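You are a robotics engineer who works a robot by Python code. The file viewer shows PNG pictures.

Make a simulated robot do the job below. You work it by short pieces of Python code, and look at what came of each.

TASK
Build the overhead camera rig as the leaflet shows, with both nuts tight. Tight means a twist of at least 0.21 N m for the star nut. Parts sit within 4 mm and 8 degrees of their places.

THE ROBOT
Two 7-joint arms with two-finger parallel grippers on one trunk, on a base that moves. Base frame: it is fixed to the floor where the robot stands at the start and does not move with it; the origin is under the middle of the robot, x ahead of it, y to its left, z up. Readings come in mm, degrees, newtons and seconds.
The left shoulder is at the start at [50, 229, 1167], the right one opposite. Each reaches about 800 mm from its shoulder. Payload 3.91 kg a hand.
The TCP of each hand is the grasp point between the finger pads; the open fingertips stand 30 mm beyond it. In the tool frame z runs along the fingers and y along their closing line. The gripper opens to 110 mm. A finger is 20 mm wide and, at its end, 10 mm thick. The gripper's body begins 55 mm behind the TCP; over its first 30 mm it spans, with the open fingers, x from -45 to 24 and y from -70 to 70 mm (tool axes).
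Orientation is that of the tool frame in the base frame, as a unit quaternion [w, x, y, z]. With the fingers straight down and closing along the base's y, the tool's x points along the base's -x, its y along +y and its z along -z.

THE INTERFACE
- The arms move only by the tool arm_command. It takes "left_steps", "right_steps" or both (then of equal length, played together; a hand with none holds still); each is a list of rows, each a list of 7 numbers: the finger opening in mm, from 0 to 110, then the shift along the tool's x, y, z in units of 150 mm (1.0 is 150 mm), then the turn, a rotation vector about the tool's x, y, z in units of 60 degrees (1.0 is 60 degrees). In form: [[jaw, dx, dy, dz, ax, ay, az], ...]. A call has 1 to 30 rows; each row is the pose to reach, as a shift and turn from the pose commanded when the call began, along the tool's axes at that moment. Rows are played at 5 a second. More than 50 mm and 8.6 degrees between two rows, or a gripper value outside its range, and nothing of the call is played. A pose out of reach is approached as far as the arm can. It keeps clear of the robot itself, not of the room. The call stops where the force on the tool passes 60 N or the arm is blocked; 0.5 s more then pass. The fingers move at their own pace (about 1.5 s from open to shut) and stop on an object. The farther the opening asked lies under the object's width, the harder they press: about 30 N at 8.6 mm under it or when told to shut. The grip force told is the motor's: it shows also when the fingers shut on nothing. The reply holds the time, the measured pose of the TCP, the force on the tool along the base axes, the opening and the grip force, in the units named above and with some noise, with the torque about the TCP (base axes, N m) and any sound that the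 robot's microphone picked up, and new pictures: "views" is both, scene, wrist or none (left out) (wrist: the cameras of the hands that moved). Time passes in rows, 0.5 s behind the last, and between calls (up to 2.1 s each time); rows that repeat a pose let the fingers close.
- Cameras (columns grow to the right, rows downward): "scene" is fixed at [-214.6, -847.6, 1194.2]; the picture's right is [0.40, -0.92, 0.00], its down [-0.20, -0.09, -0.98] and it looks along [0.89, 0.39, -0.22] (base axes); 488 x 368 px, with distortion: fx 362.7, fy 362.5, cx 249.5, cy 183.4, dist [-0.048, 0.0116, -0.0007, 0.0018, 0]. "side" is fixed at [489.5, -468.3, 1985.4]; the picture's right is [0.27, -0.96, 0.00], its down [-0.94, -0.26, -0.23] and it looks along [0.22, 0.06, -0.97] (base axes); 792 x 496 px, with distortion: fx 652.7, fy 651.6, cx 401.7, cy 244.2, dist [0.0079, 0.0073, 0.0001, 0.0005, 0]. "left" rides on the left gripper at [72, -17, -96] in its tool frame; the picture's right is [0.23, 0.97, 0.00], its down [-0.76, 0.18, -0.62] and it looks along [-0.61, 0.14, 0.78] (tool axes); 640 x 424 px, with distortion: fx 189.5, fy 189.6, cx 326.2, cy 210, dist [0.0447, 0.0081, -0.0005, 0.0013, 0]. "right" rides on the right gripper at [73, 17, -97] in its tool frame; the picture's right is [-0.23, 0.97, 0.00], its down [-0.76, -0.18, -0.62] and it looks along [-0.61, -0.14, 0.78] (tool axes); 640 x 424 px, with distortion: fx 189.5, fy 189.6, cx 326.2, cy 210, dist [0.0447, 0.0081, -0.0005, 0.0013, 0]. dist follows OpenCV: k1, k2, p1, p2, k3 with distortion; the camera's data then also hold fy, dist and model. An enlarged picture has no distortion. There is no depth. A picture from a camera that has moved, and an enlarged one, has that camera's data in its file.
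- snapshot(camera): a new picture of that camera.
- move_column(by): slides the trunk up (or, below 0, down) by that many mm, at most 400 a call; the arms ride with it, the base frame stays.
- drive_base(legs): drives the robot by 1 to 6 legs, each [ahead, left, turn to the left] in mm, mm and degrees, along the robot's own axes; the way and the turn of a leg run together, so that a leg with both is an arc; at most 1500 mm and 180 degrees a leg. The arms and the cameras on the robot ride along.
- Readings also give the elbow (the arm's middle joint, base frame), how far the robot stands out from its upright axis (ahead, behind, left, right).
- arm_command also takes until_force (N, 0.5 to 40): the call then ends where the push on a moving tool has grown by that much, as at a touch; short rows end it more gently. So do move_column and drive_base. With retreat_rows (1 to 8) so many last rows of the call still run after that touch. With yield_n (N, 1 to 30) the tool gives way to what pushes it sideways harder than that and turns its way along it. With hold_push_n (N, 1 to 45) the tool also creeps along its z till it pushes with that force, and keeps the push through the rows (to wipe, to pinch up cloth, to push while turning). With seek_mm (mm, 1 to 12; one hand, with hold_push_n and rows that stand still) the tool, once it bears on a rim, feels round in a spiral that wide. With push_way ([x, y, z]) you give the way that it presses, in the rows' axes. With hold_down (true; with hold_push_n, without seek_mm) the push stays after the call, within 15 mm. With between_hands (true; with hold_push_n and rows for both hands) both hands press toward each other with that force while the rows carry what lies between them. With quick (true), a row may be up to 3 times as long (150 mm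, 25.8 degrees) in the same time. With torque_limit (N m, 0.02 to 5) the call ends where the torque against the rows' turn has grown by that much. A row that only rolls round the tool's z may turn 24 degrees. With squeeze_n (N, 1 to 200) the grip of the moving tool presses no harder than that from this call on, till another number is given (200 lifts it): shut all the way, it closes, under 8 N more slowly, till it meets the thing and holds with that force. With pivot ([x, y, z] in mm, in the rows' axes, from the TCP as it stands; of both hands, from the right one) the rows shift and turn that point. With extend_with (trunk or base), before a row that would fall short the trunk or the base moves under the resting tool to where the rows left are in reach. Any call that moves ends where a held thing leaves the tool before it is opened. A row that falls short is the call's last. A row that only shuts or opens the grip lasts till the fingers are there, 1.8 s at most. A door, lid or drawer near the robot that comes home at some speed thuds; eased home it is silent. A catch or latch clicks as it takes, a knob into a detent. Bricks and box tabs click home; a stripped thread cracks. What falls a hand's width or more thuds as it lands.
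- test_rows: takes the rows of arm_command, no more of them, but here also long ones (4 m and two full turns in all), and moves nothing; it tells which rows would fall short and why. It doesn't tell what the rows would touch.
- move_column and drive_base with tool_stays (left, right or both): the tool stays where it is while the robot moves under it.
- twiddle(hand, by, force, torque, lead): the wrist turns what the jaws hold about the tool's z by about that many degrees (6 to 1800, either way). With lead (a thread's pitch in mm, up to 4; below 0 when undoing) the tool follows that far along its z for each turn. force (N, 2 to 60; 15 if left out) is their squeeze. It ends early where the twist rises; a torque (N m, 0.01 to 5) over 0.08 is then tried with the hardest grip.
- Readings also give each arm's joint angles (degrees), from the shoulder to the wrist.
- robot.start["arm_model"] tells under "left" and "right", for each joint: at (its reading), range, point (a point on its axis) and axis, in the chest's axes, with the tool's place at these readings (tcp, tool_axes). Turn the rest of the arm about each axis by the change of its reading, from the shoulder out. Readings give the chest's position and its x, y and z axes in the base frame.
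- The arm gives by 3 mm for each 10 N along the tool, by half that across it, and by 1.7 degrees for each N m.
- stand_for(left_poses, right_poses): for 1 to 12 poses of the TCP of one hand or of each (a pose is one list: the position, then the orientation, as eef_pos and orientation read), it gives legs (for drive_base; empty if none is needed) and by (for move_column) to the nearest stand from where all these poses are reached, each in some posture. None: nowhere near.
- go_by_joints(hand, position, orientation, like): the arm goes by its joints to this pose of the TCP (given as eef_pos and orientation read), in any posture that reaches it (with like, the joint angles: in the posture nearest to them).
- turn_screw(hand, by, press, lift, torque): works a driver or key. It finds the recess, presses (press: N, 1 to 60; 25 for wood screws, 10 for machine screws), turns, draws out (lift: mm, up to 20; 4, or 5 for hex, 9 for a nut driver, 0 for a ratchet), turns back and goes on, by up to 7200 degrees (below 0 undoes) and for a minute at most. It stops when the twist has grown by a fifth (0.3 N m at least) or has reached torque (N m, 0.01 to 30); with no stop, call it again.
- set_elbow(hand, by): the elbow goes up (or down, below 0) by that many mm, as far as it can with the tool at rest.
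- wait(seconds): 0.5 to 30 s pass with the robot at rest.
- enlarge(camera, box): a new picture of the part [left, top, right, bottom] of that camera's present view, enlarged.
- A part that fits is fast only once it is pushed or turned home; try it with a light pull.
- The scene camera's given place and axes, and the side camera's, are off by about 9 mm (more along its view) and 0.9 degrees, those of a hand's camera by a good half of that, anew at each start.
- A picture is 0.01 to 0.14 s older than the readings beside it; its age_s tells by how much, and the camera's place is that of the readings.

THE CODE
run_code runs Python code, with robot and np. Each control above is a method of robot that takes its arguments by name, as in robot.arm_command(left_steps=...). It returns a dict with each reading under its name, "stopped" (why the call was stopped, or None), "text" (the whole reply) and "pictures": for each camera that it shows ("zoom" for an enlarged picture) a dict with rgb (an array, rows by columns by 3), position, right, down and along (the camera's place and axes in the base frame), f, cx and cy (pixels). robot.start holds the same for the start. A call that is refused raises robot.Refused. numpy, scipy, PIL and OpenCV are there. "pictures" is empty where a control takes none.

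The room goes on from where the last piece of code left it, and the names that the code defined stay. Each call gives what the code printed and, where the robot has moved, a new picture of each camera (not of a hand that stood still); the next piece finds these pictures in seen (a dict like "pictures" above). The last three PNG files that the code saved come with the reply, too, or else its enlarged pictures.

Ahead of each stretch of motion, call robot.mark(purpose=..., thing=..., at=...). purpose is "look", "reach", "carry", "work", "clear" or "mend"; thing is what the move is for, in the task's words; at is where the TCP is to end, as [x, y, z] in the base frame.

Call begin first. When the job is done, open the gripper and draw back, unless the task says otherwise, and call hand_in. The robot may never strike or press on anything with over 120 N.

Request:
begin()

```text
The code runs in /workdir/runs/start0.
time_s: 0.0
left_eef_pos: [500.4, 40.4, 1078.0]
left_orientation: [-0.001, 0.0, 1.0, 0.0]
left_ft_force: [0.6, -0.4, -0.5]
left_wrist_torque: [0.01, 0.01, 0.02]
left_finger_gap: 110.0
left_finger_force: 0.1
left_joint angles: [103.6, 16.3, -91.2, 78.4, -77.8, 95.2, -117.5]
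left_elbow: [344.4, 298.6, 1234.1]
right_eef_pos: [357.1, -371.3, 1080.5]
right_orientation: [0.0, 0.0, 1.0, 0.0]
right_ft_force: [-0.3, 0.3, 0.5]
right_wrist_torque: [0.0, -0.01, -0.01]
right_finger_gap: 110.1
right_finger_force: 0.0
right_joint angles: [-8.9, 115.4, 14.5, 116.7, -65.5, 82.8, -149.6]
right_elbow: [92.6, -504.9, 1301.9]
trunk travel left (down, up): [-387.0, 116.0]
robot x, y, heading: [0.5, -0.1, 0.2]
stands out: [546.0, 295.0, 357.0, 580.0]
chest position: [1.0, 0.1, 1166.6]
chest axes: [[1.0, 0.0, 0.0], [0.0, 1.0, 0.0], [0.0, 0.0, 1.0]]
at 0 s; pictures: scene, right, left, side
```

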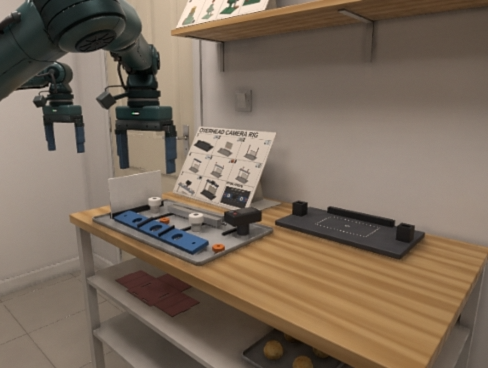

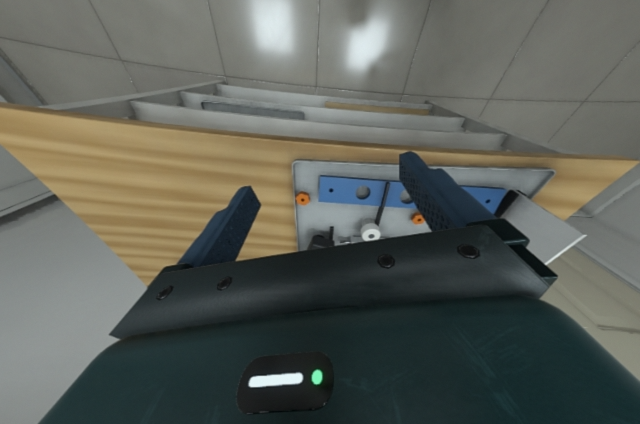

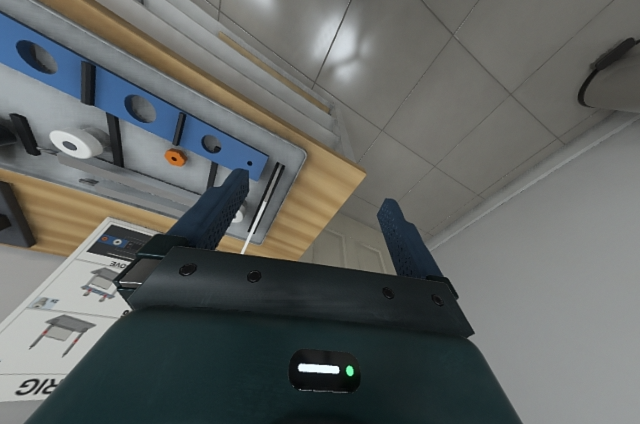

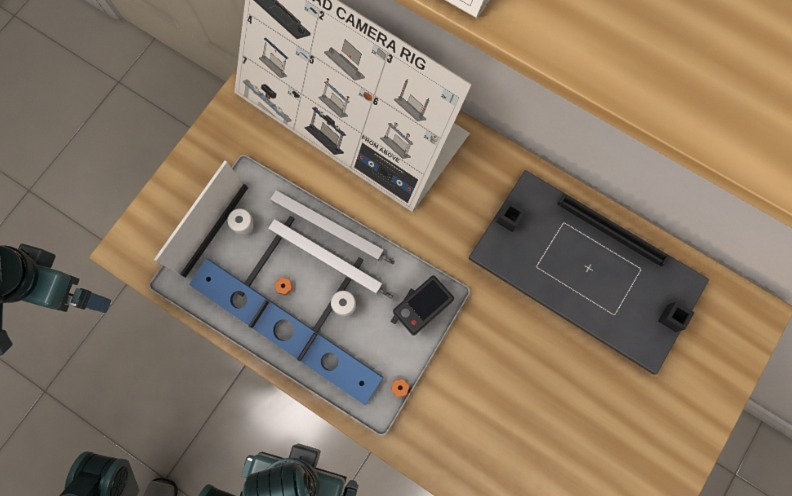

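```python
from PIL import Image
import cv2
def save(p,name,scale=1):
    im=Image.fromarray(p['rgb'] if isinstance(p,dict) else p)
    if scale!=1: im=im.resize((int(im.width*scale),int(im.height*scale)),Image.LANCZOS)
    im.save(name)
print(robot.start.keys())
r=robot.enlarge(camera='scene',box=[165,115,285,215]); save(r['pictures']['zoom'],'a.png'); print(r['pictures']['zoom']['rgb'].shape, r['text'])
r=robot.enlarge(camera='side',box=[225,0,485,215]); save(r['pictures']['zoom'],'b.png'); print(r['pictures']['zoom']['rgb'].shape)
print(robot.start['arm_model'])
```

```text
dict_keys(['stopped', 'text', 'time_s', 'left_eef_pos', 'left_orientation', 'left_ft_force', 'left_wrist_torque', 'left_finger_gap', 'left_finger_force', 'left_joint angles', 'left_elbow', 'right_eef_pos', 'right_orientation', 'right_ft_force', 'right_wrist_torque', 'right_finger_gap', 'right_finger_force', 'right_joint angles', 'right_elbow', 'trunk travel left (down, up)', 'robot x, y, heading', 'stands out', 'chest position', 'chest axes', 'pictures', 'arm_model'])
(372, 488, 3) 3.71 times; it has an f, cx and cy of its own
(498, 792, 3)
{'left': {'at': [103.55, 16.27, -91.19, 78.35, -77.77, 95.15, -117.5], 'range': [[-66.0, 170.0], [-23.0, 147.0], [-147.0, 147.0], [2.0, 144.0], [-164.0, 164.0], [-115.0, 115.0], [-172.0, 172.0]], 'point': [[50.0, 164.6, 0.0], [50.0, 229.0, 0.0], [136.8, 255.1, 20.9], [344.8, 296.7, 70.6], [406.2, 221.2, 83.5], [500.0, 41.0, 101.8], [500.0, 41.0, 46.8]], 'axis': [[0.0, -1.0, 0.0], [-0.2343, 0.0, 0.9722], [-0.9332, -0.2802, -0.2249], [0.2286, 0.02, -0.9733], [-0.4599, 0.8834, -0.0899], [0.887, 0.4618, 0.0002], [-0.0002, 0.0, 1.0]], 'slides': [False, False, False, False, False, False, False], 'tcp': [500.0, 41.0, -88.2], 'tool_axes': [[-1.0, -0.0001, -0.0002], [-0.0001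, 1.0, 0.0], [0.0002, 0.0, -1.0]]}, 'right': {'at': [-8.92, 115.36, 14.54, 116.73, -65.5, 82.84, -149.57], 'range': [[-66.0, 170.0], [-23.0, 147.0], [-147.0, 147.0], [2.0, 144.0], [-164.0, 164.0], [-115.0, 115.0], [-172.0, 172.0]], 'point': [[50.0, -164.6, 0.0], [50.0, -229.0, 0.0], [56.2, -313.0, 39.4], [90.4, -507.0, 132.7], [182.7, -473.9, 129.0], [357.2, -371.4, 103.6], [357.2, -371.4, 48.6]], 'axis': [[0.0, -1.0, 0.0], [-0.9879, 0.0, 0.1551], [0.0665, -0.9036, 0.4232], [-0.1123, 0.4147, 0.903], [0.8556, 0.5025, -0.1244], [-0.5064, 0.8623, 0.0003], [0.0001, 0.0004, -1.0]], 'slides': [False, False, False, False, False, False, False], 'tcp': [357.2, -371.3, -86.4], 'tool_axes': [[-1.0, 0.0, -0.0001], [0.0, 1.0, 0.0004], [0.0001, 0.0004, -1.0]]}}
at 0 s; pictures: a.png, b.png
```

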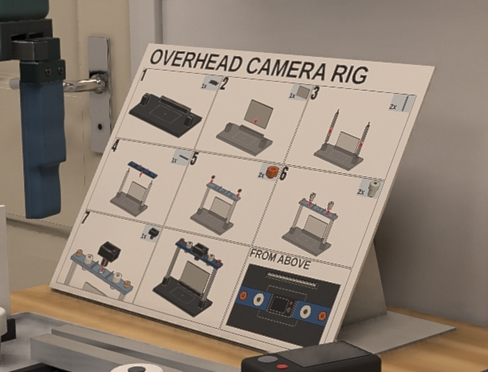

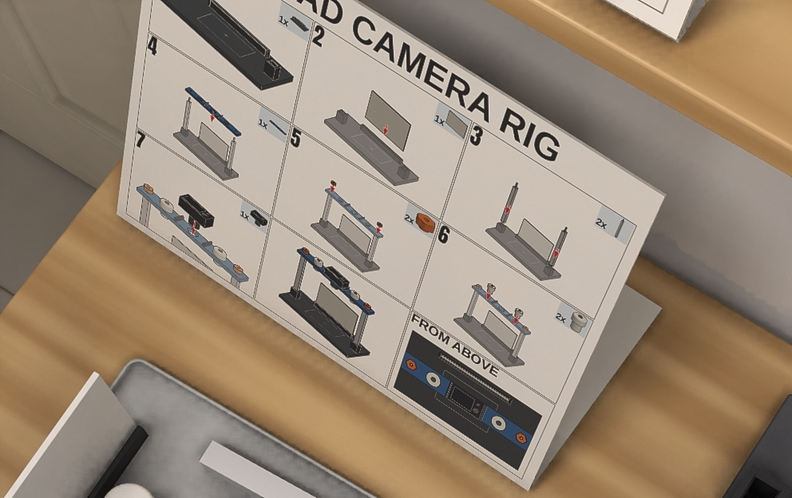

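```python
def zoom(cam,box,name=None):
    p=robot.enlarge(camera=cam,box=box)['pictures']['zoom']
    if name: save(p,name)
    return p
zoom('side',[345,125,440,205],'a.png')
zoom('side',[232,68,352,160],'b.png')
zoom('side',[345,60,460,165],'c.png')
```

```text
at 0 s; pictures: a.png, b.png, c.png
```

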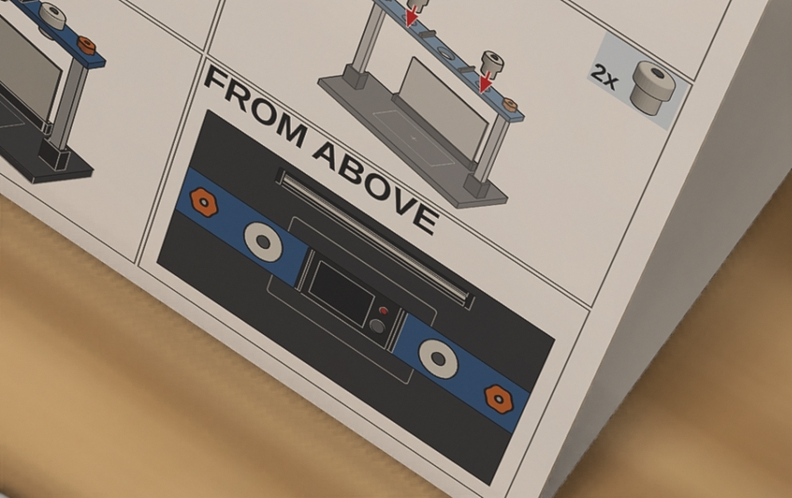

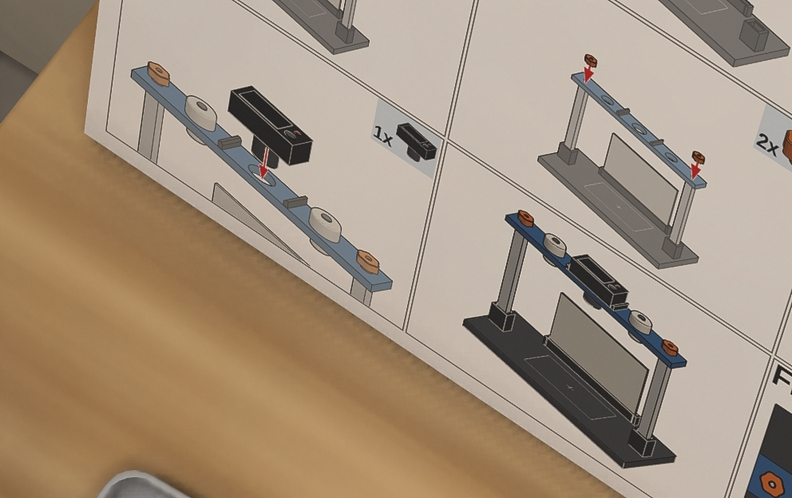

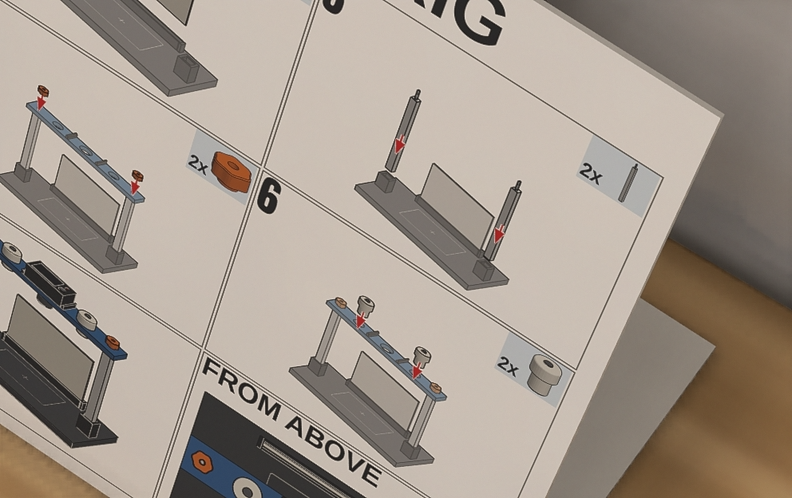

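```python
zoom('side',[140,145,330,310],'a.png')
zoom('side',[300,240,480,440],'b.png')
zoom('side',[460,160,720,380],'c.png')
```

```text
at 0 s; pictures: a.png, b.png, c.png
```

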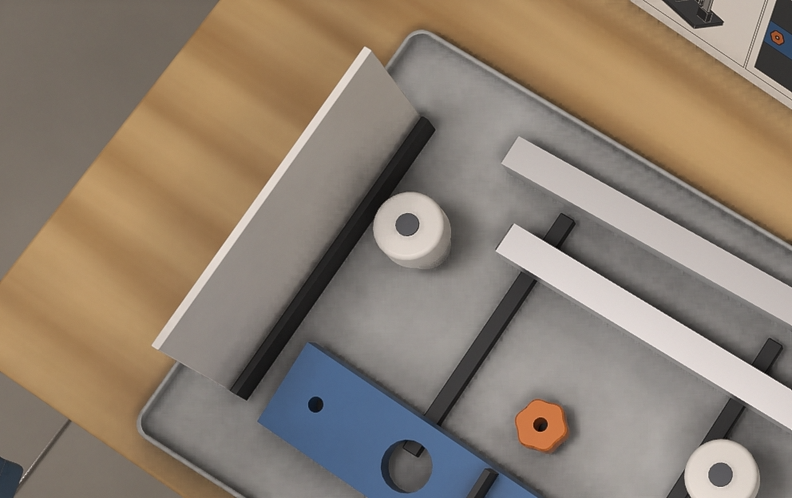

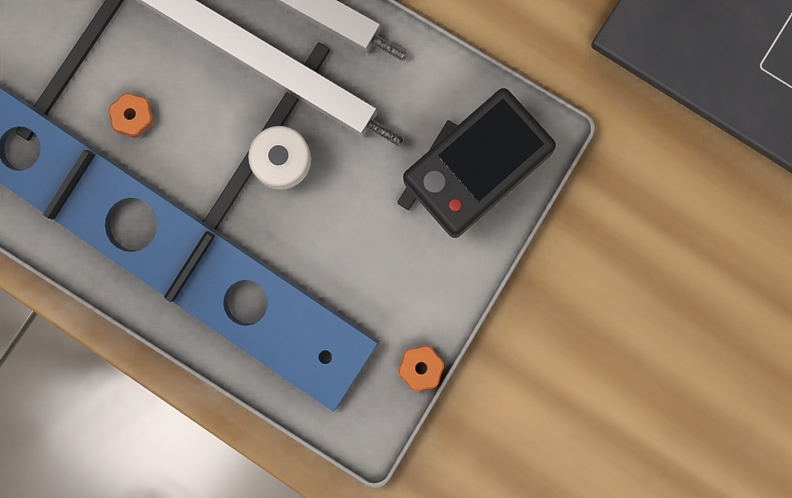

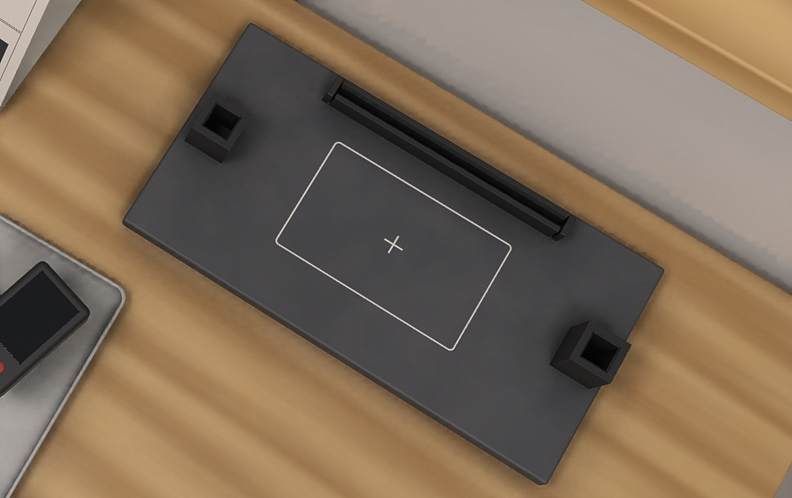

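```python
save(zoom('scene',[85,160,190,260]),'a.png',2)
save(zoom('scene',[170,190,280,270]),'b.png',2)
save(zoom('scene',[270,175,430,275]),'c.png',2)
```

```text
at 0 s; pictures: a.png, b.png, c.png
```

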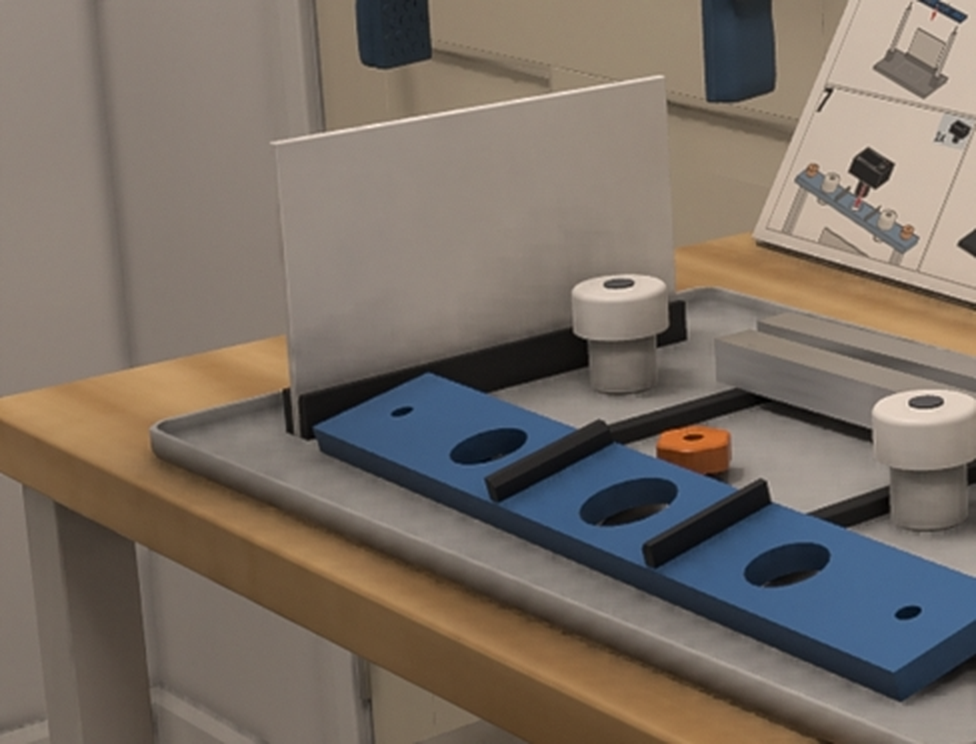

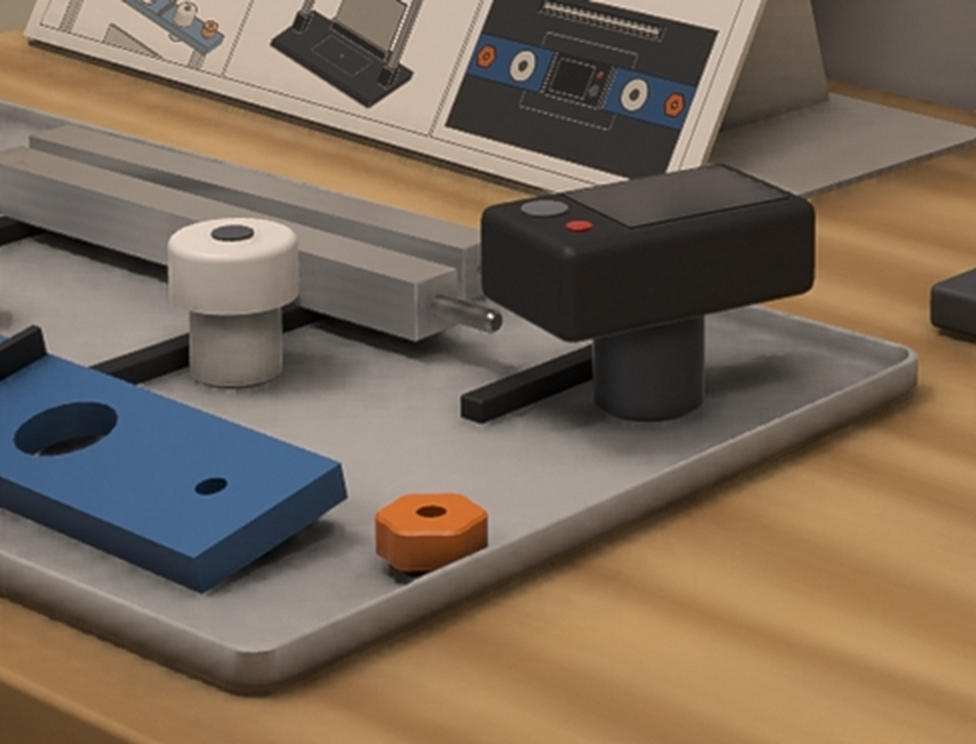

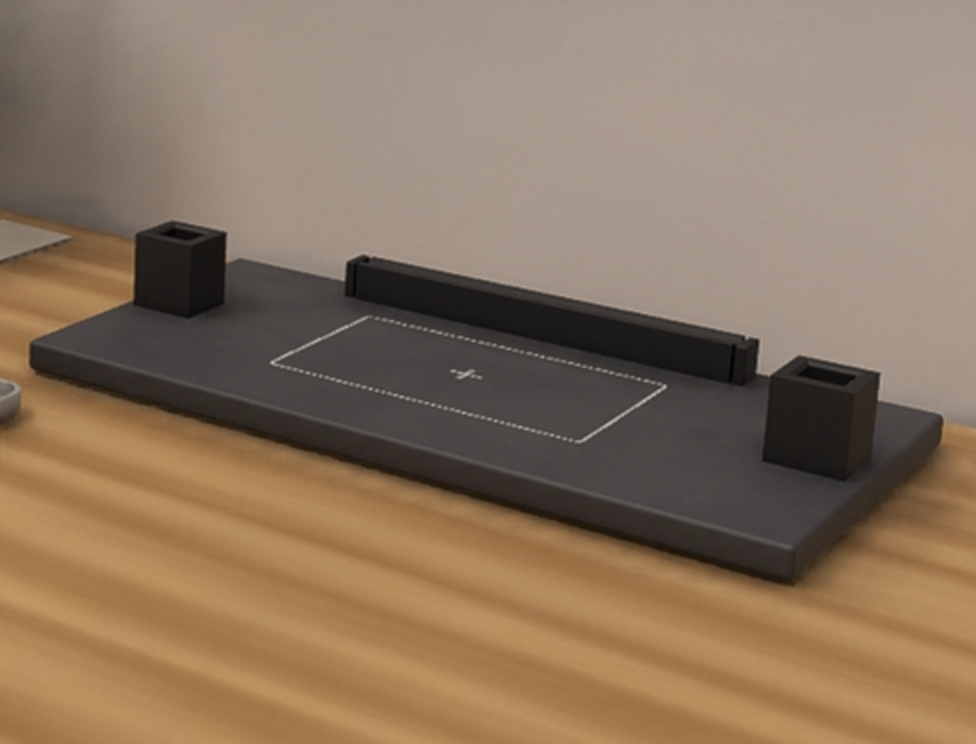

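```python
save(zoom('scene',[185,122,280,175]),'a.png',2)
save(zoom('scene',[165,0,290,50]),'b.png',2)
zoom('side',[245,0,400,90],'c.png')
for k,p in robot.start['pictures'].items():
    print(k,{a:(b if a!='rgb' else b.shape) for a,b in p.items()})
p=zoom('side',[245,0,400,90]);print({a:(b if a!='rgb' else b.shape) for a,b in p.items()})
```

```text
scene {'position': array([-214.6, -847.6, 1194.2]), 'right': array([ 0.4025, -0.9154,  0.    ]), 'down': array([-0.1981, -0.0871, -0.9763]), 'along': array([ 0.8937,  0.3929, -0.2164]), 'f': 362.7, 'cx': 249.5, 'cy': 183.4, 'fy': 362.5, 'dist': array([-0.048 ,  0.0116, -0.0007,  0.0018,  0.    ]), 'model': 'radial', 'age_s': 0.029, 'rgb': (368, 488, 3)}
right {'position': array([ 284.6, -354.3, 1179.5]), 'right': array([2.284e-01, 9.735e-01, 9.000e-04]), 'down': array([ 0.7619, -0.1793,  0.6223]), 'along': array([ 0.606 , -0.1415, -0.7827]), 'f': 189.5, 'cx': 326.2, 'cy': 210.0, 'fy': 189.6, 'dist': array([ 0.0447,  0.0081, -0.0005,  0.0013,  0.    ]), 'model': 'radial', 'age_s': 0.034, 'rgb': (424, 640, 3)}
left {'position': array([ 426.6,   23.9, 1175.1]), 'right': array([-0.228 ,  0.9736,  0.0018]), 'down': array([0.7623, 0.1774, 0.6225]), 'along': array([ 0.6058,  0.1433, -0.7826]), 'f': 189.5, 'cx': 326.2, 'cy': 210.0, 'fy': 189.6, 'dist': array([ 0.0447,  0.0081, -0.0005,  0.0013,  0.    ]), 'model': 'radial', 'age_s': 0.046, 'rgb': (424, 640, 3)}
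side {'position': array([ 489.5, -468.3, 1985.4]), 'right': array([ 0.2663, -0.9639,  0.    ]), 'down': array([-0.9379, -0.2591, -0.2305]), 'along': array([ 0.2222,  0.0614, -0.9731]), 'f': 652.7, 'cx': 401.7, 'cy': 244.2, 'fy': 651.6, 'dist': array([0.0079, 0.0073, 0.0001, 0.0005, 0.    ]), 'model': 'radial', 'age_s': 0.027, 'rgb': (496, 792, 3)}
{'position': array([ 489.5, -468.3, 1985.4]), 'right': array([ 0.2663, -0.9639,  0.    ]), 'down': array([-0.9379, -0.2591, -0.2305]), 'along': array([ 0.2222,  0.0614, -0.9731]), 'f': 3337.4, 'cx': 800.7, 'cy': 1268.3, 'age_s': 0.027, 'rgb': (498, 792, 3)}
at 0 s; pictures: a.png, b.png, c.png
```

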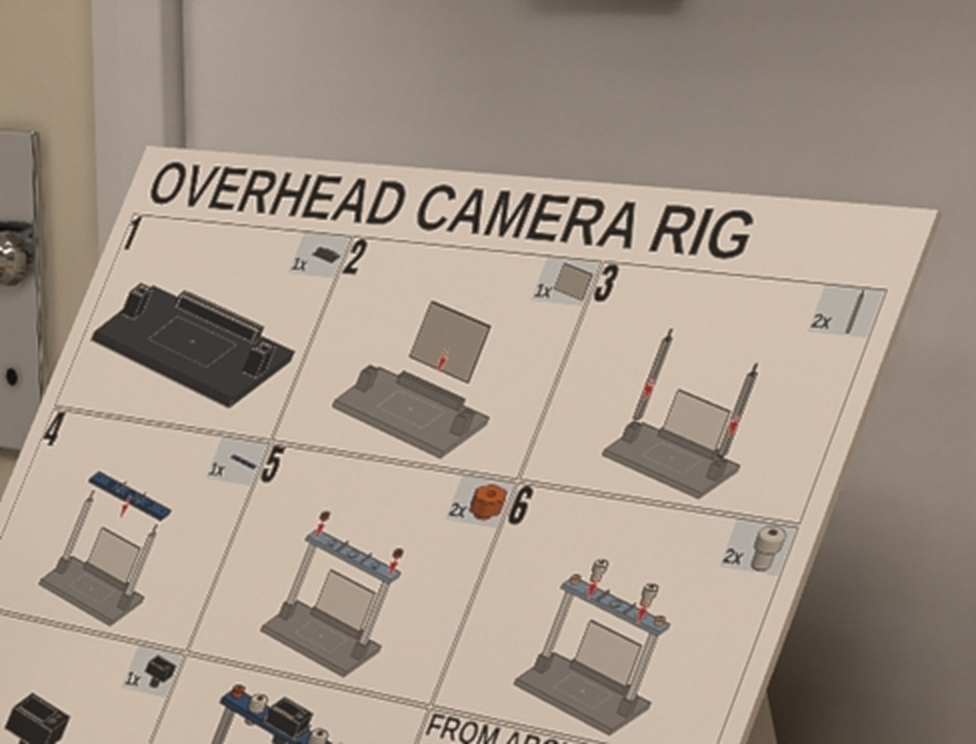

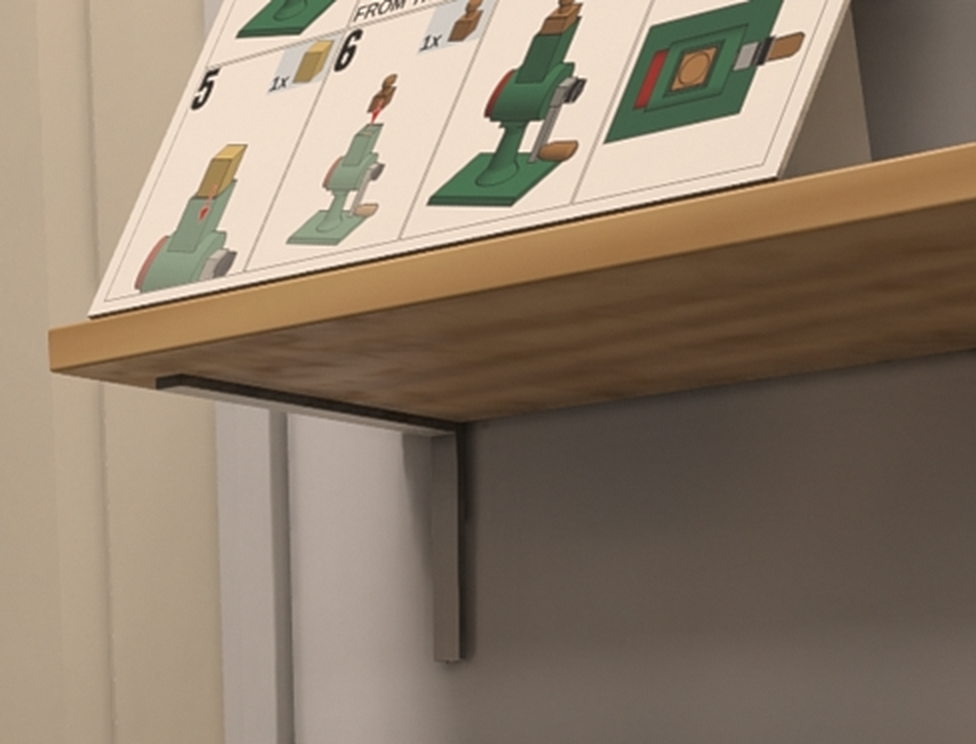

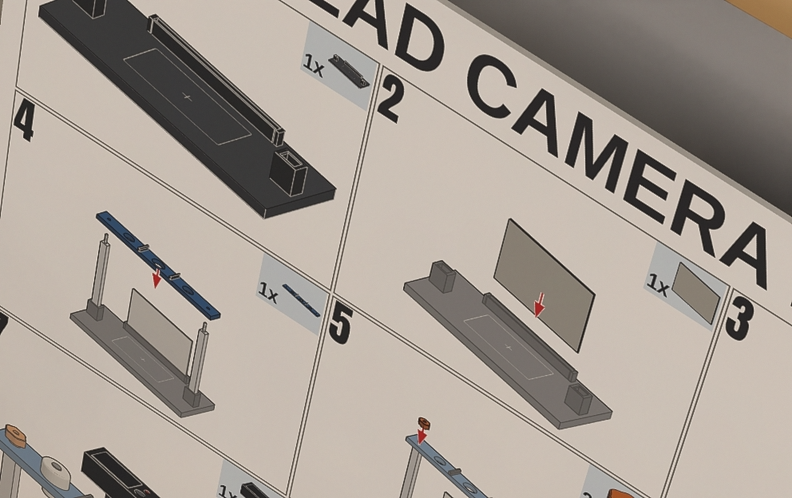

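```python
Z={}
def zs(id,cam,box,name=None,scale=1):
    p=zoom(cam,box); p['cam']=cam; Z[id]=p
    if name: save(p,name,scale)
    return p
zs('sdA','side',[140,145,330,310]);zs('sdB','side',[300,240,480,440]);zs('sdC','side',[460,160,720,380])
zs('scA','scene',[85,160,190,260]);zs('scB','scene',[170,190,280,270]);zs('scC','scene',[270,175,430,275])
zs('rA','right',[280,150,440,255],'a.png',1.5)
zs('rB','right',[440,150,600,270],'b.png',1.5)
zs('lA','left',[140,110,330,260],'c.png',1.5)
```

```text
at 0 s; pictures: a.png, b.png, c.png
```

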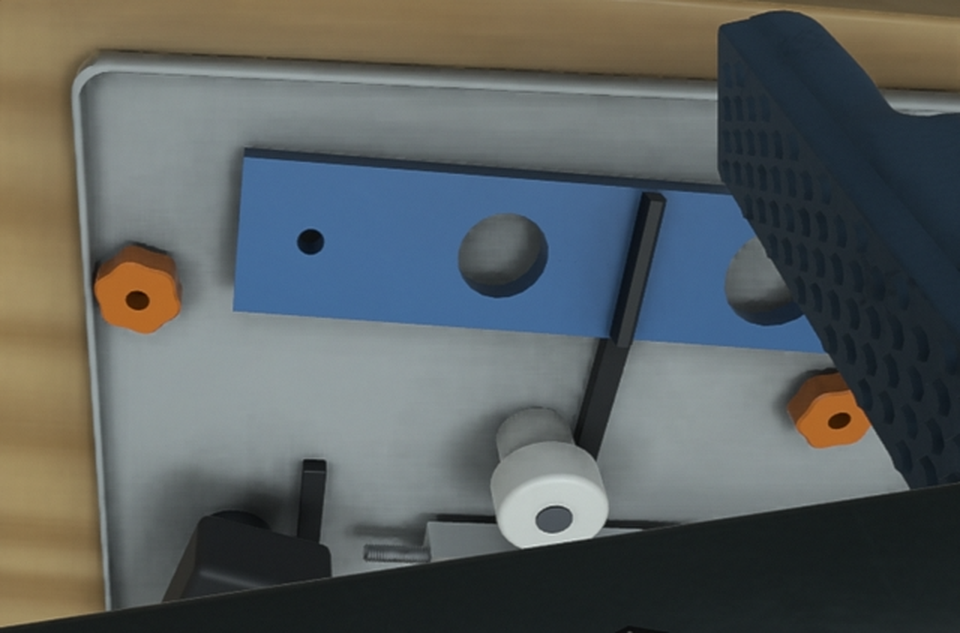

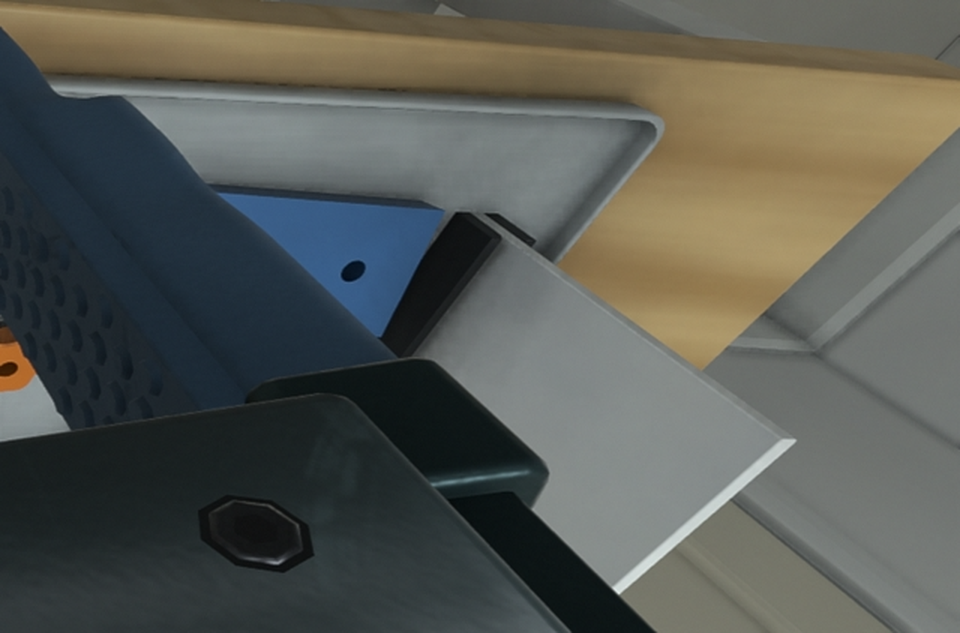

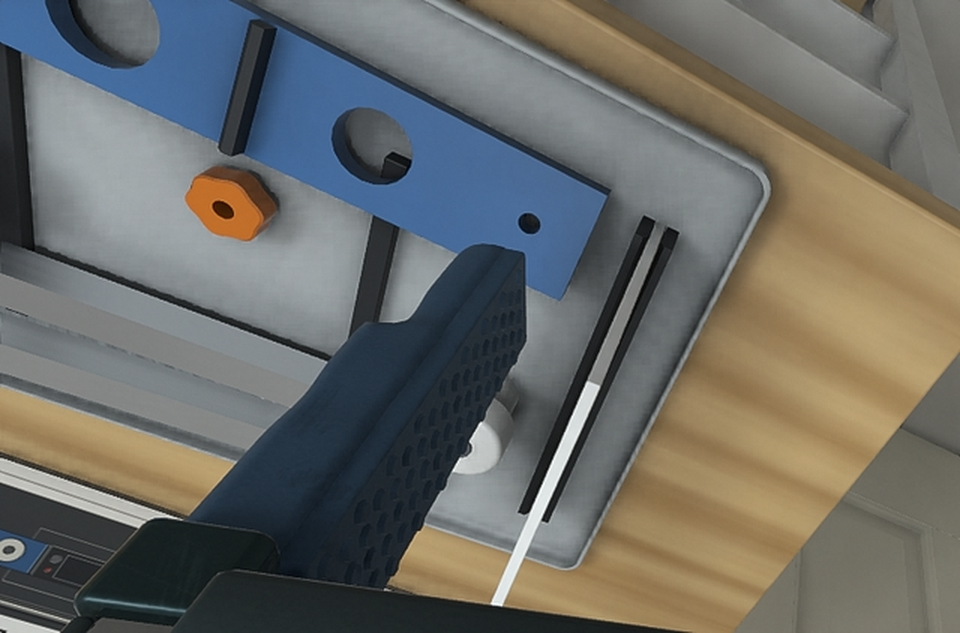

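```python
zs('lB','left',[0,30,200,190],'a.png',1.5)
zs('scR','scene',[90,85,190,180],'b.png',2)
zs('scL','scene',[25,90,105,160],'c.png',2)
```

```text
at 0 s; pictures: a.png, b.png, c.png
```

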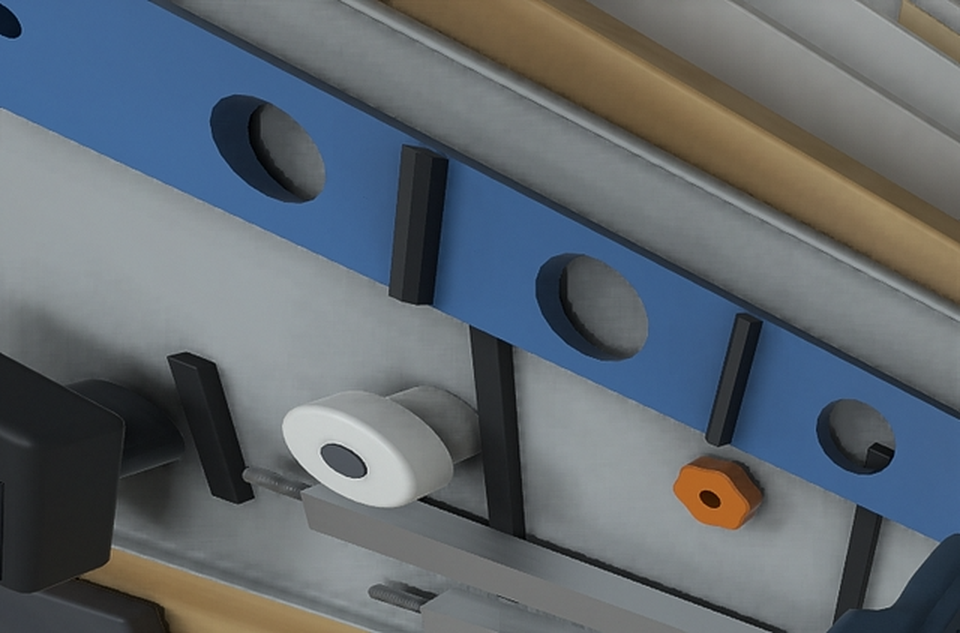

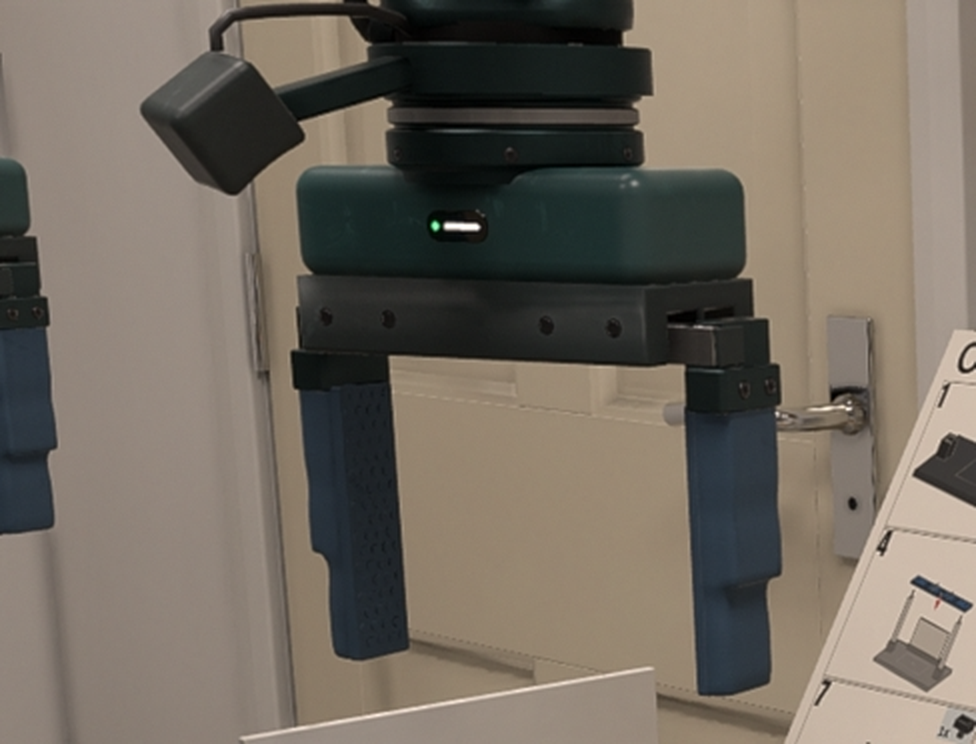

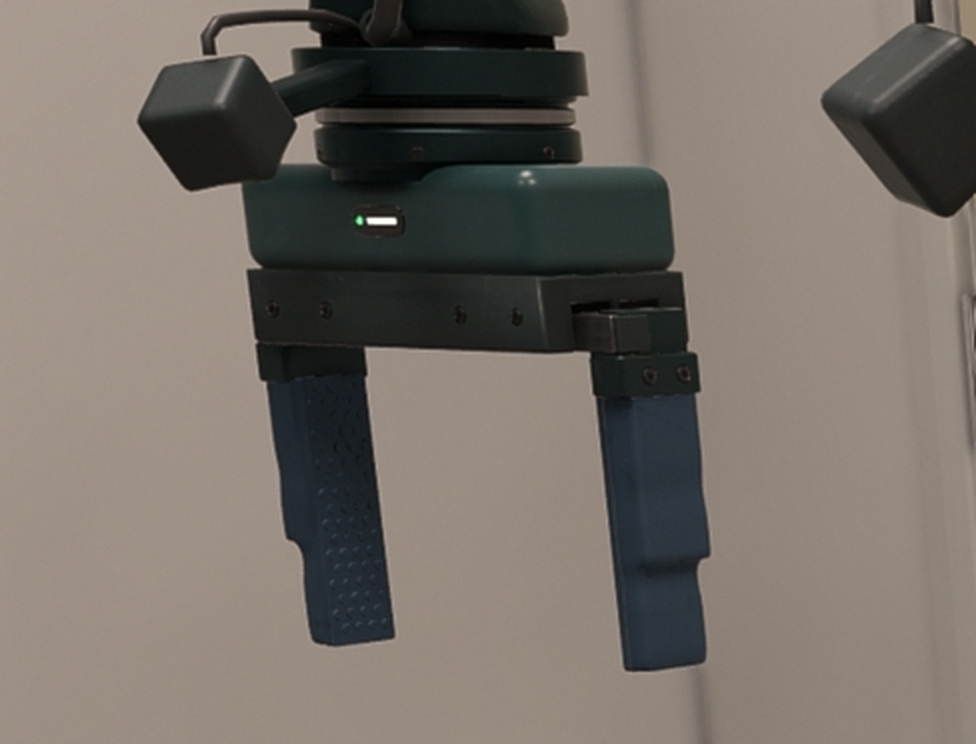

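```python
a=zs('rF1','right',[215,175,275,225]);b=zs('rF2','right',[385,140,445,190])
c=zs('lF1','left',[205,160,265,210]);d=zs('lF2','left',[365,190,425,240])
save(np.hstack([a['rgb'],b['rgb']]),'a.png');save(np.hstack([c['rgb'],d['rgb']]),'b.png')
zs('sdH','side',[30,260,130,330],'c.png')
for k in ['rA','rB','rF1','rF2','lA','lB','lF1','lF2']: print(k,Z[k]['position'],Z[k]['along'],Z[k]['f'])
r=robot.snapshot(camera='side');print(r.keys(),r['text'])
```

```text
rA [ 284.6 -354.3 1179.5] [ 0.606  -0.1415 -0.7827] 767.4
rB [ 284.6 -354.3 1179.5] [ 0.606  -0.1415 -0.7827] 682.3
rF1 [ 284.6 -354.3 1179.5] [ 0.606  -0.1415 -0.7827] 1607.8
rF2 [ 284.6 -354.3 1179.5] [ 0.606  -0.1415 -0.7827] 1613.0
lA [ 426.6   23.9 1175.1] [ 0.6058  0.1433 -0.7826] 539.1
lB [ 426.6   23.9 1175.1] [ 0.6058  0.1433 -0.7826] 527.8
lF1 [ 426.6   23.9 1175.1] [ 0.6058  0.1433 -0.7826] 1613.0
lF2 [ 426.6   23.9 1175.1] [ 0.6058  0.1433 -0.7826] 1605.1
dict_keys(['stopped', 'text', 'taken', 'pictures']) taken
at 0 s; pictures: a.png, b.png, c.png
```

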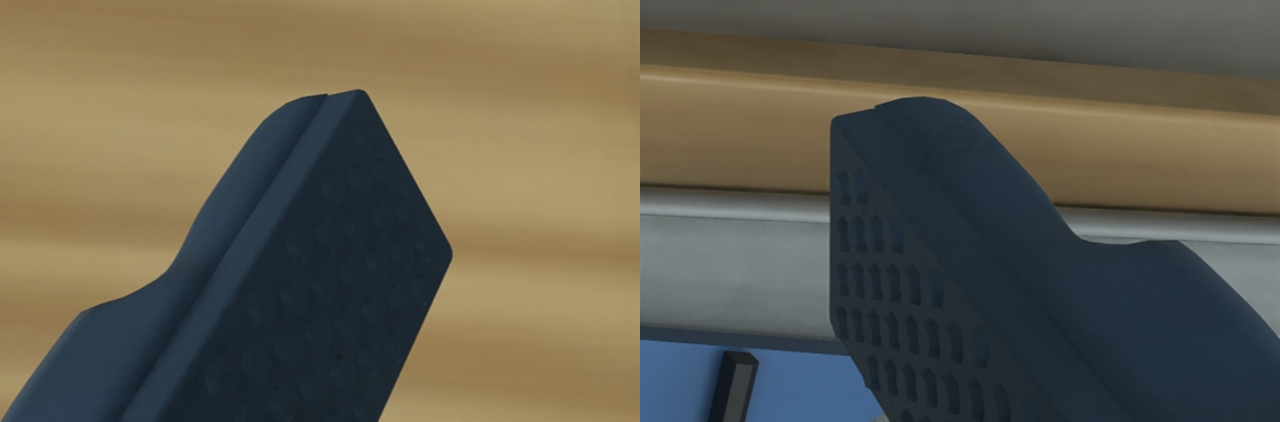

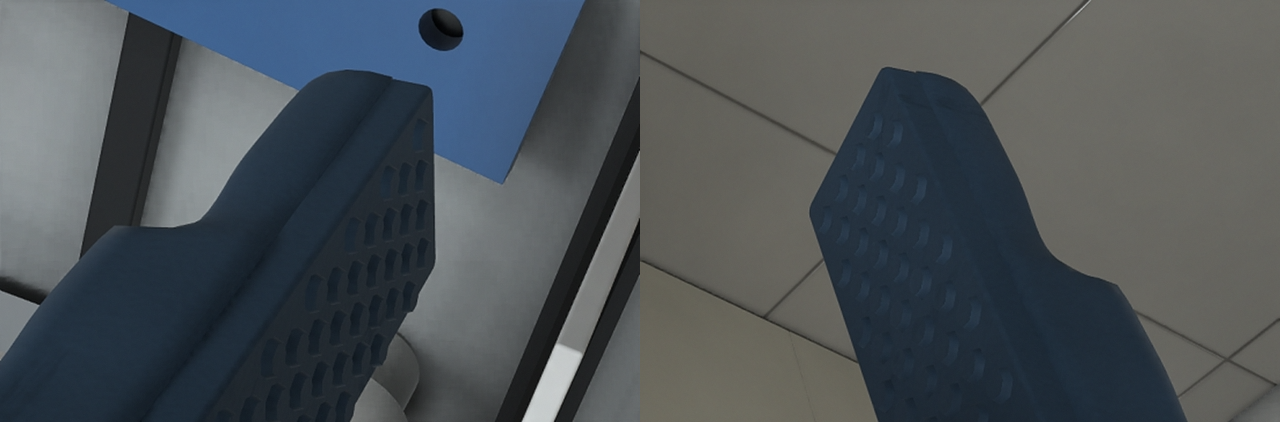

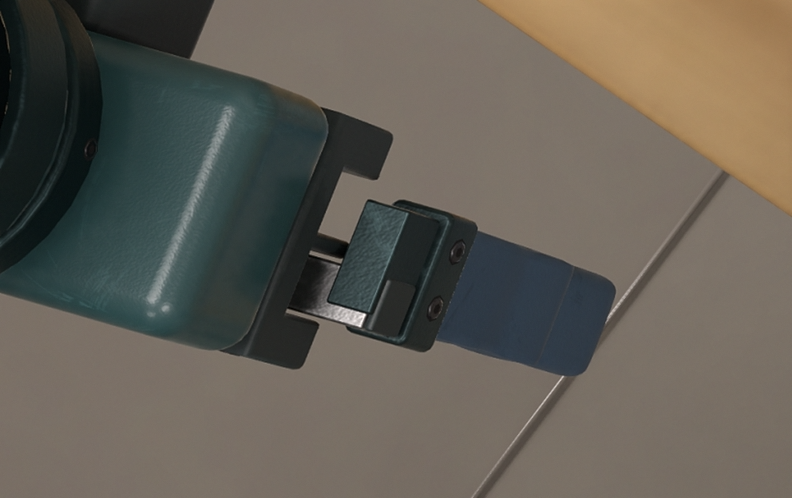

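```python
from scipy.spatial.transform import Rotation as Ro, Slerp
from scipy.optimize import least_squares
np.set_printoptions(precision=1,suppress=True,linewidth=160)
def q2R(q): return Ro.from_quat([q[1],q[2],q[3],q[0]]).as_matrix()
def R2q(R):
    q=Ro.from_matrix(R).as_quat(); return [float(q[3]),float(q[0]),float(q[1]),float(q[2])]
def orth(M):
    u,s,v=np.linalg.svd(M); return u@v
def camR(p): return orth(np.array([p['right'],p['down'],p['along']]).T)
ST=dict(robot.start)
def hp(h,st=None):
    st=st or ST
    return np.array(st[h+'_eef_pos'],float),q2R(st[h+'_orientation'])
def tag(p,cam):
    p['cam']=cam;p['hands']={h:hp(h) for h in('left','right')};return p
for k in Z: tag(Z[k],Z[k]['cam'])
def zs(id,cam,box,name=None,scale=1):
    p=tag(zoom(cam,box),cam); Z[id]=p; p['scale']=scale
    if name: save(p,name,scale)
    return p
for k in Z: Z[k]['scale']=2 if k.startswith('sc') else (1.5 if k in('rA','rB','lA','lB') else 1)
MOUNT={}
for h in('left','right'):
    p=robot.start['pictures'][h];t,R=hp(h)
    MOUNT[h]=(R.T@(p['position']-t),R.T@camR(p))
    print(MOUNT[h][0])
FIX={c:(robot.start['pictures'][c]['position'].copy(),camR(robot.start['pictures'][c])) for c in('scene','side')}
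CORR={c:np.zeros(6) for c in('scene','side','left','right')}
def campose(p,corr=None):
    c=p['cam'];x=(corr or CORR)[c]
    if c in FIX: t0,R0=FIX[c]
    else:
        t,R=p['hands'][c]; t0=t+R@MOUNT[c][0];R0=R@MOUNT[c][1]
    return t0+R0@x[:3],R0@Ro.from_rotvec(np.radians(x[3:])).as_matrix()
def proj(p,X,corr=None,pose=None):
    t,R=pose or campose(p,corr);Y=(np.asarray(X,float)-t)@R
    x=Y[...,0]/Y[...,2];y=Y[...,1]/Y[...,2]
    if 'dist' in p:
        k1,k2,p1,p2,k3=p['dist'];r2=x*x+y*y;g=1+k1*r2+k2*r2*r2
        x,y=x*g+2*p1*x*y+p2*(r2+2*x*x),y*g+p1*(r2+2*y*y)+2*p2*x*y
    s=p.get('scale',1)
    return (np.stack([p['f']*x+p['cx'],p.get('fy',p['f'])*y+p['cy']],-1)+.5)*s-.5
def ray(p,uv):
    if isinstance(p,str):p=Z[p]
    s=p.get('scale',1);u,v=(np.array(uv,float)+.5)/s-.5
    if 'dist' in p:
        K=np.array([[p['f'],0,p['cx']],[0,p['fy'],p['cy']],[0,0,1]])
        x,y=cv2.undistortPointsIter(np.array([[[u,v]]]),K,p['dist'],None,None,(3,100,1e-8))[0,0]
    else: x,y=(u-p['cx'])/p['f'],(v-p['cy'])/p['f']
    t,R=campose(p);d=R@np.array([x,y,1]);return t,d/np.linalg.norm(d)
def onz(p,uv,z):
    t,d=ray(p,uv);return t+d*(z-t[2])/d[2]
def tri(*obs):
    A=np.zeros((3,3));b=np.zeros(3);rs=[ray(p,uv) for p,uv in obs]
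    for t,d in rs:
        M=np.eye(3)-np.outer(d,d);A+=M;b+=M@t
    X=np.linalg.solve(A,b);return X,[round(float(np.linalg.norm(np.cross(X-t,d))),1) for t,d in rs]
OBS={
'n1':[('sdA',540.5,425),('sdB',129.5,114),('scA',693,437),('rA',839.5,420.5),('lA',223.5,209.5),('lB',710,499)],
'n2':[('sdB',421,368.5),('scB',431,512),('rA',137.5,300)],
'hL':[('sdA',315.5,404.5),('scA',402,411.5),('rB',353,271),('lA',529,223.5)],
'hR':[('sdB',325,357),('scA',908,612.5),('scB',211,486),('rA',310.5,241.5)],
'l1':[('sdA',407.5,224.5),('scA',619,284)],
'l2':[('sdA',720.5,474.5),('sdB',278.5,155),('scA',925.5,402),('scB',232,233),('rA',553.5,519.5),('lB',343.5,460.5)],
'bNL':[('sdA',258,421),('scA',314,426),('rB',444,209),('lA',609,194)],
'bFL':[('sdA',309,343),('scA',428,373),('lA',560,300)],
'bNR':[('sdB',335,410),('scB',197,558),('rA',244,156)],
'bFR':[('sdB',378,343),('scB',342,463),('rA',233,311)],
'pN':[('sdA',157,347),('scA',274,143),('rB',788,440),('lA',593,383)],
'pF':[('sdA',368,49),('scA',661,76)],
'X':[('sdC',393.5,244.5),('scC',466,374)],
'rFL':[('sdC',337,141),('scC',369,316)],'rFR':[('sdC',512,247),('scC',668,385)],'rNR':[('sdC',452,351),('scC',583,442)],'rNL':[('sdC',275,242),('scC',270,363)],
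'red':[('sdB',455,205),('scB',579,226)],'grey':[('sdB',434,181),('scB',544,208)],
}
# tool points: name -> (prior xyz, sigma), obs (pic,hand,u,v)
TP={'f1a':([10,-55,30],.4),'f1b':([-10,-55,30],.4),'f2a':([10,55,30],.4),'f2b':([-10,55,30],.4),'s1':([5,-72,-48],8),'s2':([-5,-72,-48],8)}
TOBS={'f1a':[('rF1','right',364,86),('lF1','left',433,86),('scR','right',698,696),('scL','left',624,671)],
'f1b':[('rF1','right',455,254),('lF1','left',436,266)],
'f2a':[('rF2','right',191,117),('lF2','left',242,65),('scR','right',363,661),('scL','left',335,646)],
'f2b':[('rF2','right',191,330),('lF2','left',168,212),('scR','right',410,651),('scL','left',396,638)],
's1':[('scR','right',743,388),('scL','left',650,376),('sdH','left',436,308)],
's2':[('scR','right',771,385),('scL','left',684,373),('sdH','left',458,251)]}
P={}
EXTRA=[lambda P,T:[(P[a][2]-P['X'][2])/.3 for a in('rFL','rFR','rNR','rNL')],
 lambda P,T:[(P['n1'][2]-P['n2'][2])/.3,(P['l1'][2]-P['l2'][2])/.3,(T['s1'][0]+T['s2'][0])/.2,(T['s1'][1]-T['s2'][1])/.2,(T['s1'][2]-T['s2'][2])/.2],
 lambda P,T:[(P[a][2]-P['hL'][2])/.5 for a in('hR','bNL','bNR','bFL','bFR')]]
def BA(verbose=True,thr=2.5):
    cams=list(CORR);names=list(OBS);tn=list(TOBS)
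    for n in names:
        if n not in P: P[n]=tri(*[(o[0],o[1:3]) for o in OBS[n]])[0]
    x0=np.concatenate([CORR[c] for c in cams]+[P[n] for n in names]+[TP[n][0] for n in tn])
    def un(x):
        return {c:x[6*i:6*i+6] for i,c in enumerate(cams)},{n:x[24+3*i:27+3*i] for i,n in enumerate(names)},{n:x[24+3*len(names)+3*i:27+3*len(names)+3*i] for i,n in enumerate(tn)}
    def res(x,lab=None):
        C,Q,T=un(x);r=[];cp={}
        def one(n,pid,X,uv,rigid=False):
            p=Z[pid]
            if pid not in cp: cp[pid]=campose(p,C)
            s=p.get('scale',1);d=np.linalg.norm(X-cp[pid][0])
            sg=np.hypot(1.0*s,(0.1 if (rigid or p['cam'] in FIX) else 0.45)*p['f']*s/d)
            e=(proj(p,X,pose=cp[pid])-uv)/sg;r.extend(e)
            if lab is not None and np.abs(e).max()>thr: lab.append((n,pid,(e*sg).round(1)))
        for n in names:
            for o in OBS[n]: one(n,o[0],Q[n],o[1:3])
        for n in tn:
            for o in TOBS[n]:
                t,R=Z[o[0]]['hands'][o[1]];one(n,o[0],t+R@T[n],o[2:4],Z[o[0]]['cam']==o[1])
            r.extend((T[n]-TP[n][0])/TP[n][1])
        for c in cams:
            k=1 if c in FIX else .55
            r.extend(C[c]/(k*np.array([6,6,10,.6,.6,.6])))
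        for f in EXTRA:r.extend(f(Q,T))
        return np.array(r)
    s=least_squares(res,x0,loss='soft_l1',f_scale=2)
    C,Q,T=un(s.x);CORR.update(C);P.update(Q);lab=[];res(s.x,lab)
    sd=np.sqrt(np.diag(np.linalg.inv(s.jac.T@s.jac)));_,SQ,_=un(sd)
    print('cost',s.cost,len(s.fun),lab)
    for c in cams:print(c,np.round(C[c],2).tolist())
    if verbose:
        for n in (names if verbose is True else verbose):print(n,P[n],SQ[n])
        if verbose is True:
            for n in tn:print(n,T[n])
BA()
```

```text
[ 74.  -16.5 -97. ]
[ 72.5  17.  -99. ]
cost 80.04090368810631 212 [('bNL', 'lA', array([-4.6,  0.7])), ('bFL', 'scA', array([1.2, 7.9])), ('bNR', 'scB', array([-1., -6.])), ('bFR', 'scB', array([1.6, 7.6]))]
scene [4.33, 3.91, -20.67, -0.57, 0.18, -0.21]
side [0.39, -0.2, 4.54, -0.06, -0.32, -0.08]
left [5.42, -6.29, -10.13, 0.38, 0.02, 0.14]
right [1.59, -0.12, 3.63, 0.36, 0.14, -0.32]
n1 [ 619.  -208.5  841.5] [1.  0.7 1.1]
n2 [ 504.6 -455.6  841.5] [1.  0.8 1.1]
hL [595.1 -77.5 842. ] [1.  0.7 1. ]
hR [ 494.2 -390.3  842.1] [0.9 0.7 1. ]
l1 [ 707.4 -104.2  872.7] [1.2 0.9 1.1]
l2 [ 615.5 -323.2  872.8] [1.  0.7 1.1]
bNL [576.3 -46.6 838. ] [1.1 0.9 1.3]
bFL [629.1 -62.1 843.5] [1.2 0.8 1.4]
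bNR [ 460.9 -406.3  838.1] [1.  0.7 1.5]
bFR [ 513.8 -422.3  844.9] [1.1 0.8 1.5]
pN [591.1 -23.  953.5] [0.8 0.6 0.8]
pF [781.5 -76.6 952.9] [1.2 0.9 1.6]
X [ 795.6 -722.3  838.4] [1.7 1.7 2.1]
rFL [ 866.3 -661.5  838.4] [1.8 1.7 2.1]
rFR [ 818.7 -812.5  838.4] [1.9 2.  2.1]
rNR [ 725.5 -783.5  838.4] [1.7 1.8 2.1]
rNL [ 772.6 -632.1  838.4] [1.6 1.5 2.1]
red [ 612.9 -449.3  892.7] [1.1 1.  1.3]
grey [ 624.6 -431.5  892.7] [1.1 1.  1.3]
f1a [  9.8 -55.   30.1]
f1b [ -9.7 -55.1  30.1]
f2a [ 9.8 55.  29.8]
f2b [-9.9 55.2 29.9]
s1 [  5.5 -70.7 -48.7]
s2 [ -5.5 -70.7 -48.7]
at 0 s; pictures: none, as the robot has not moved
```

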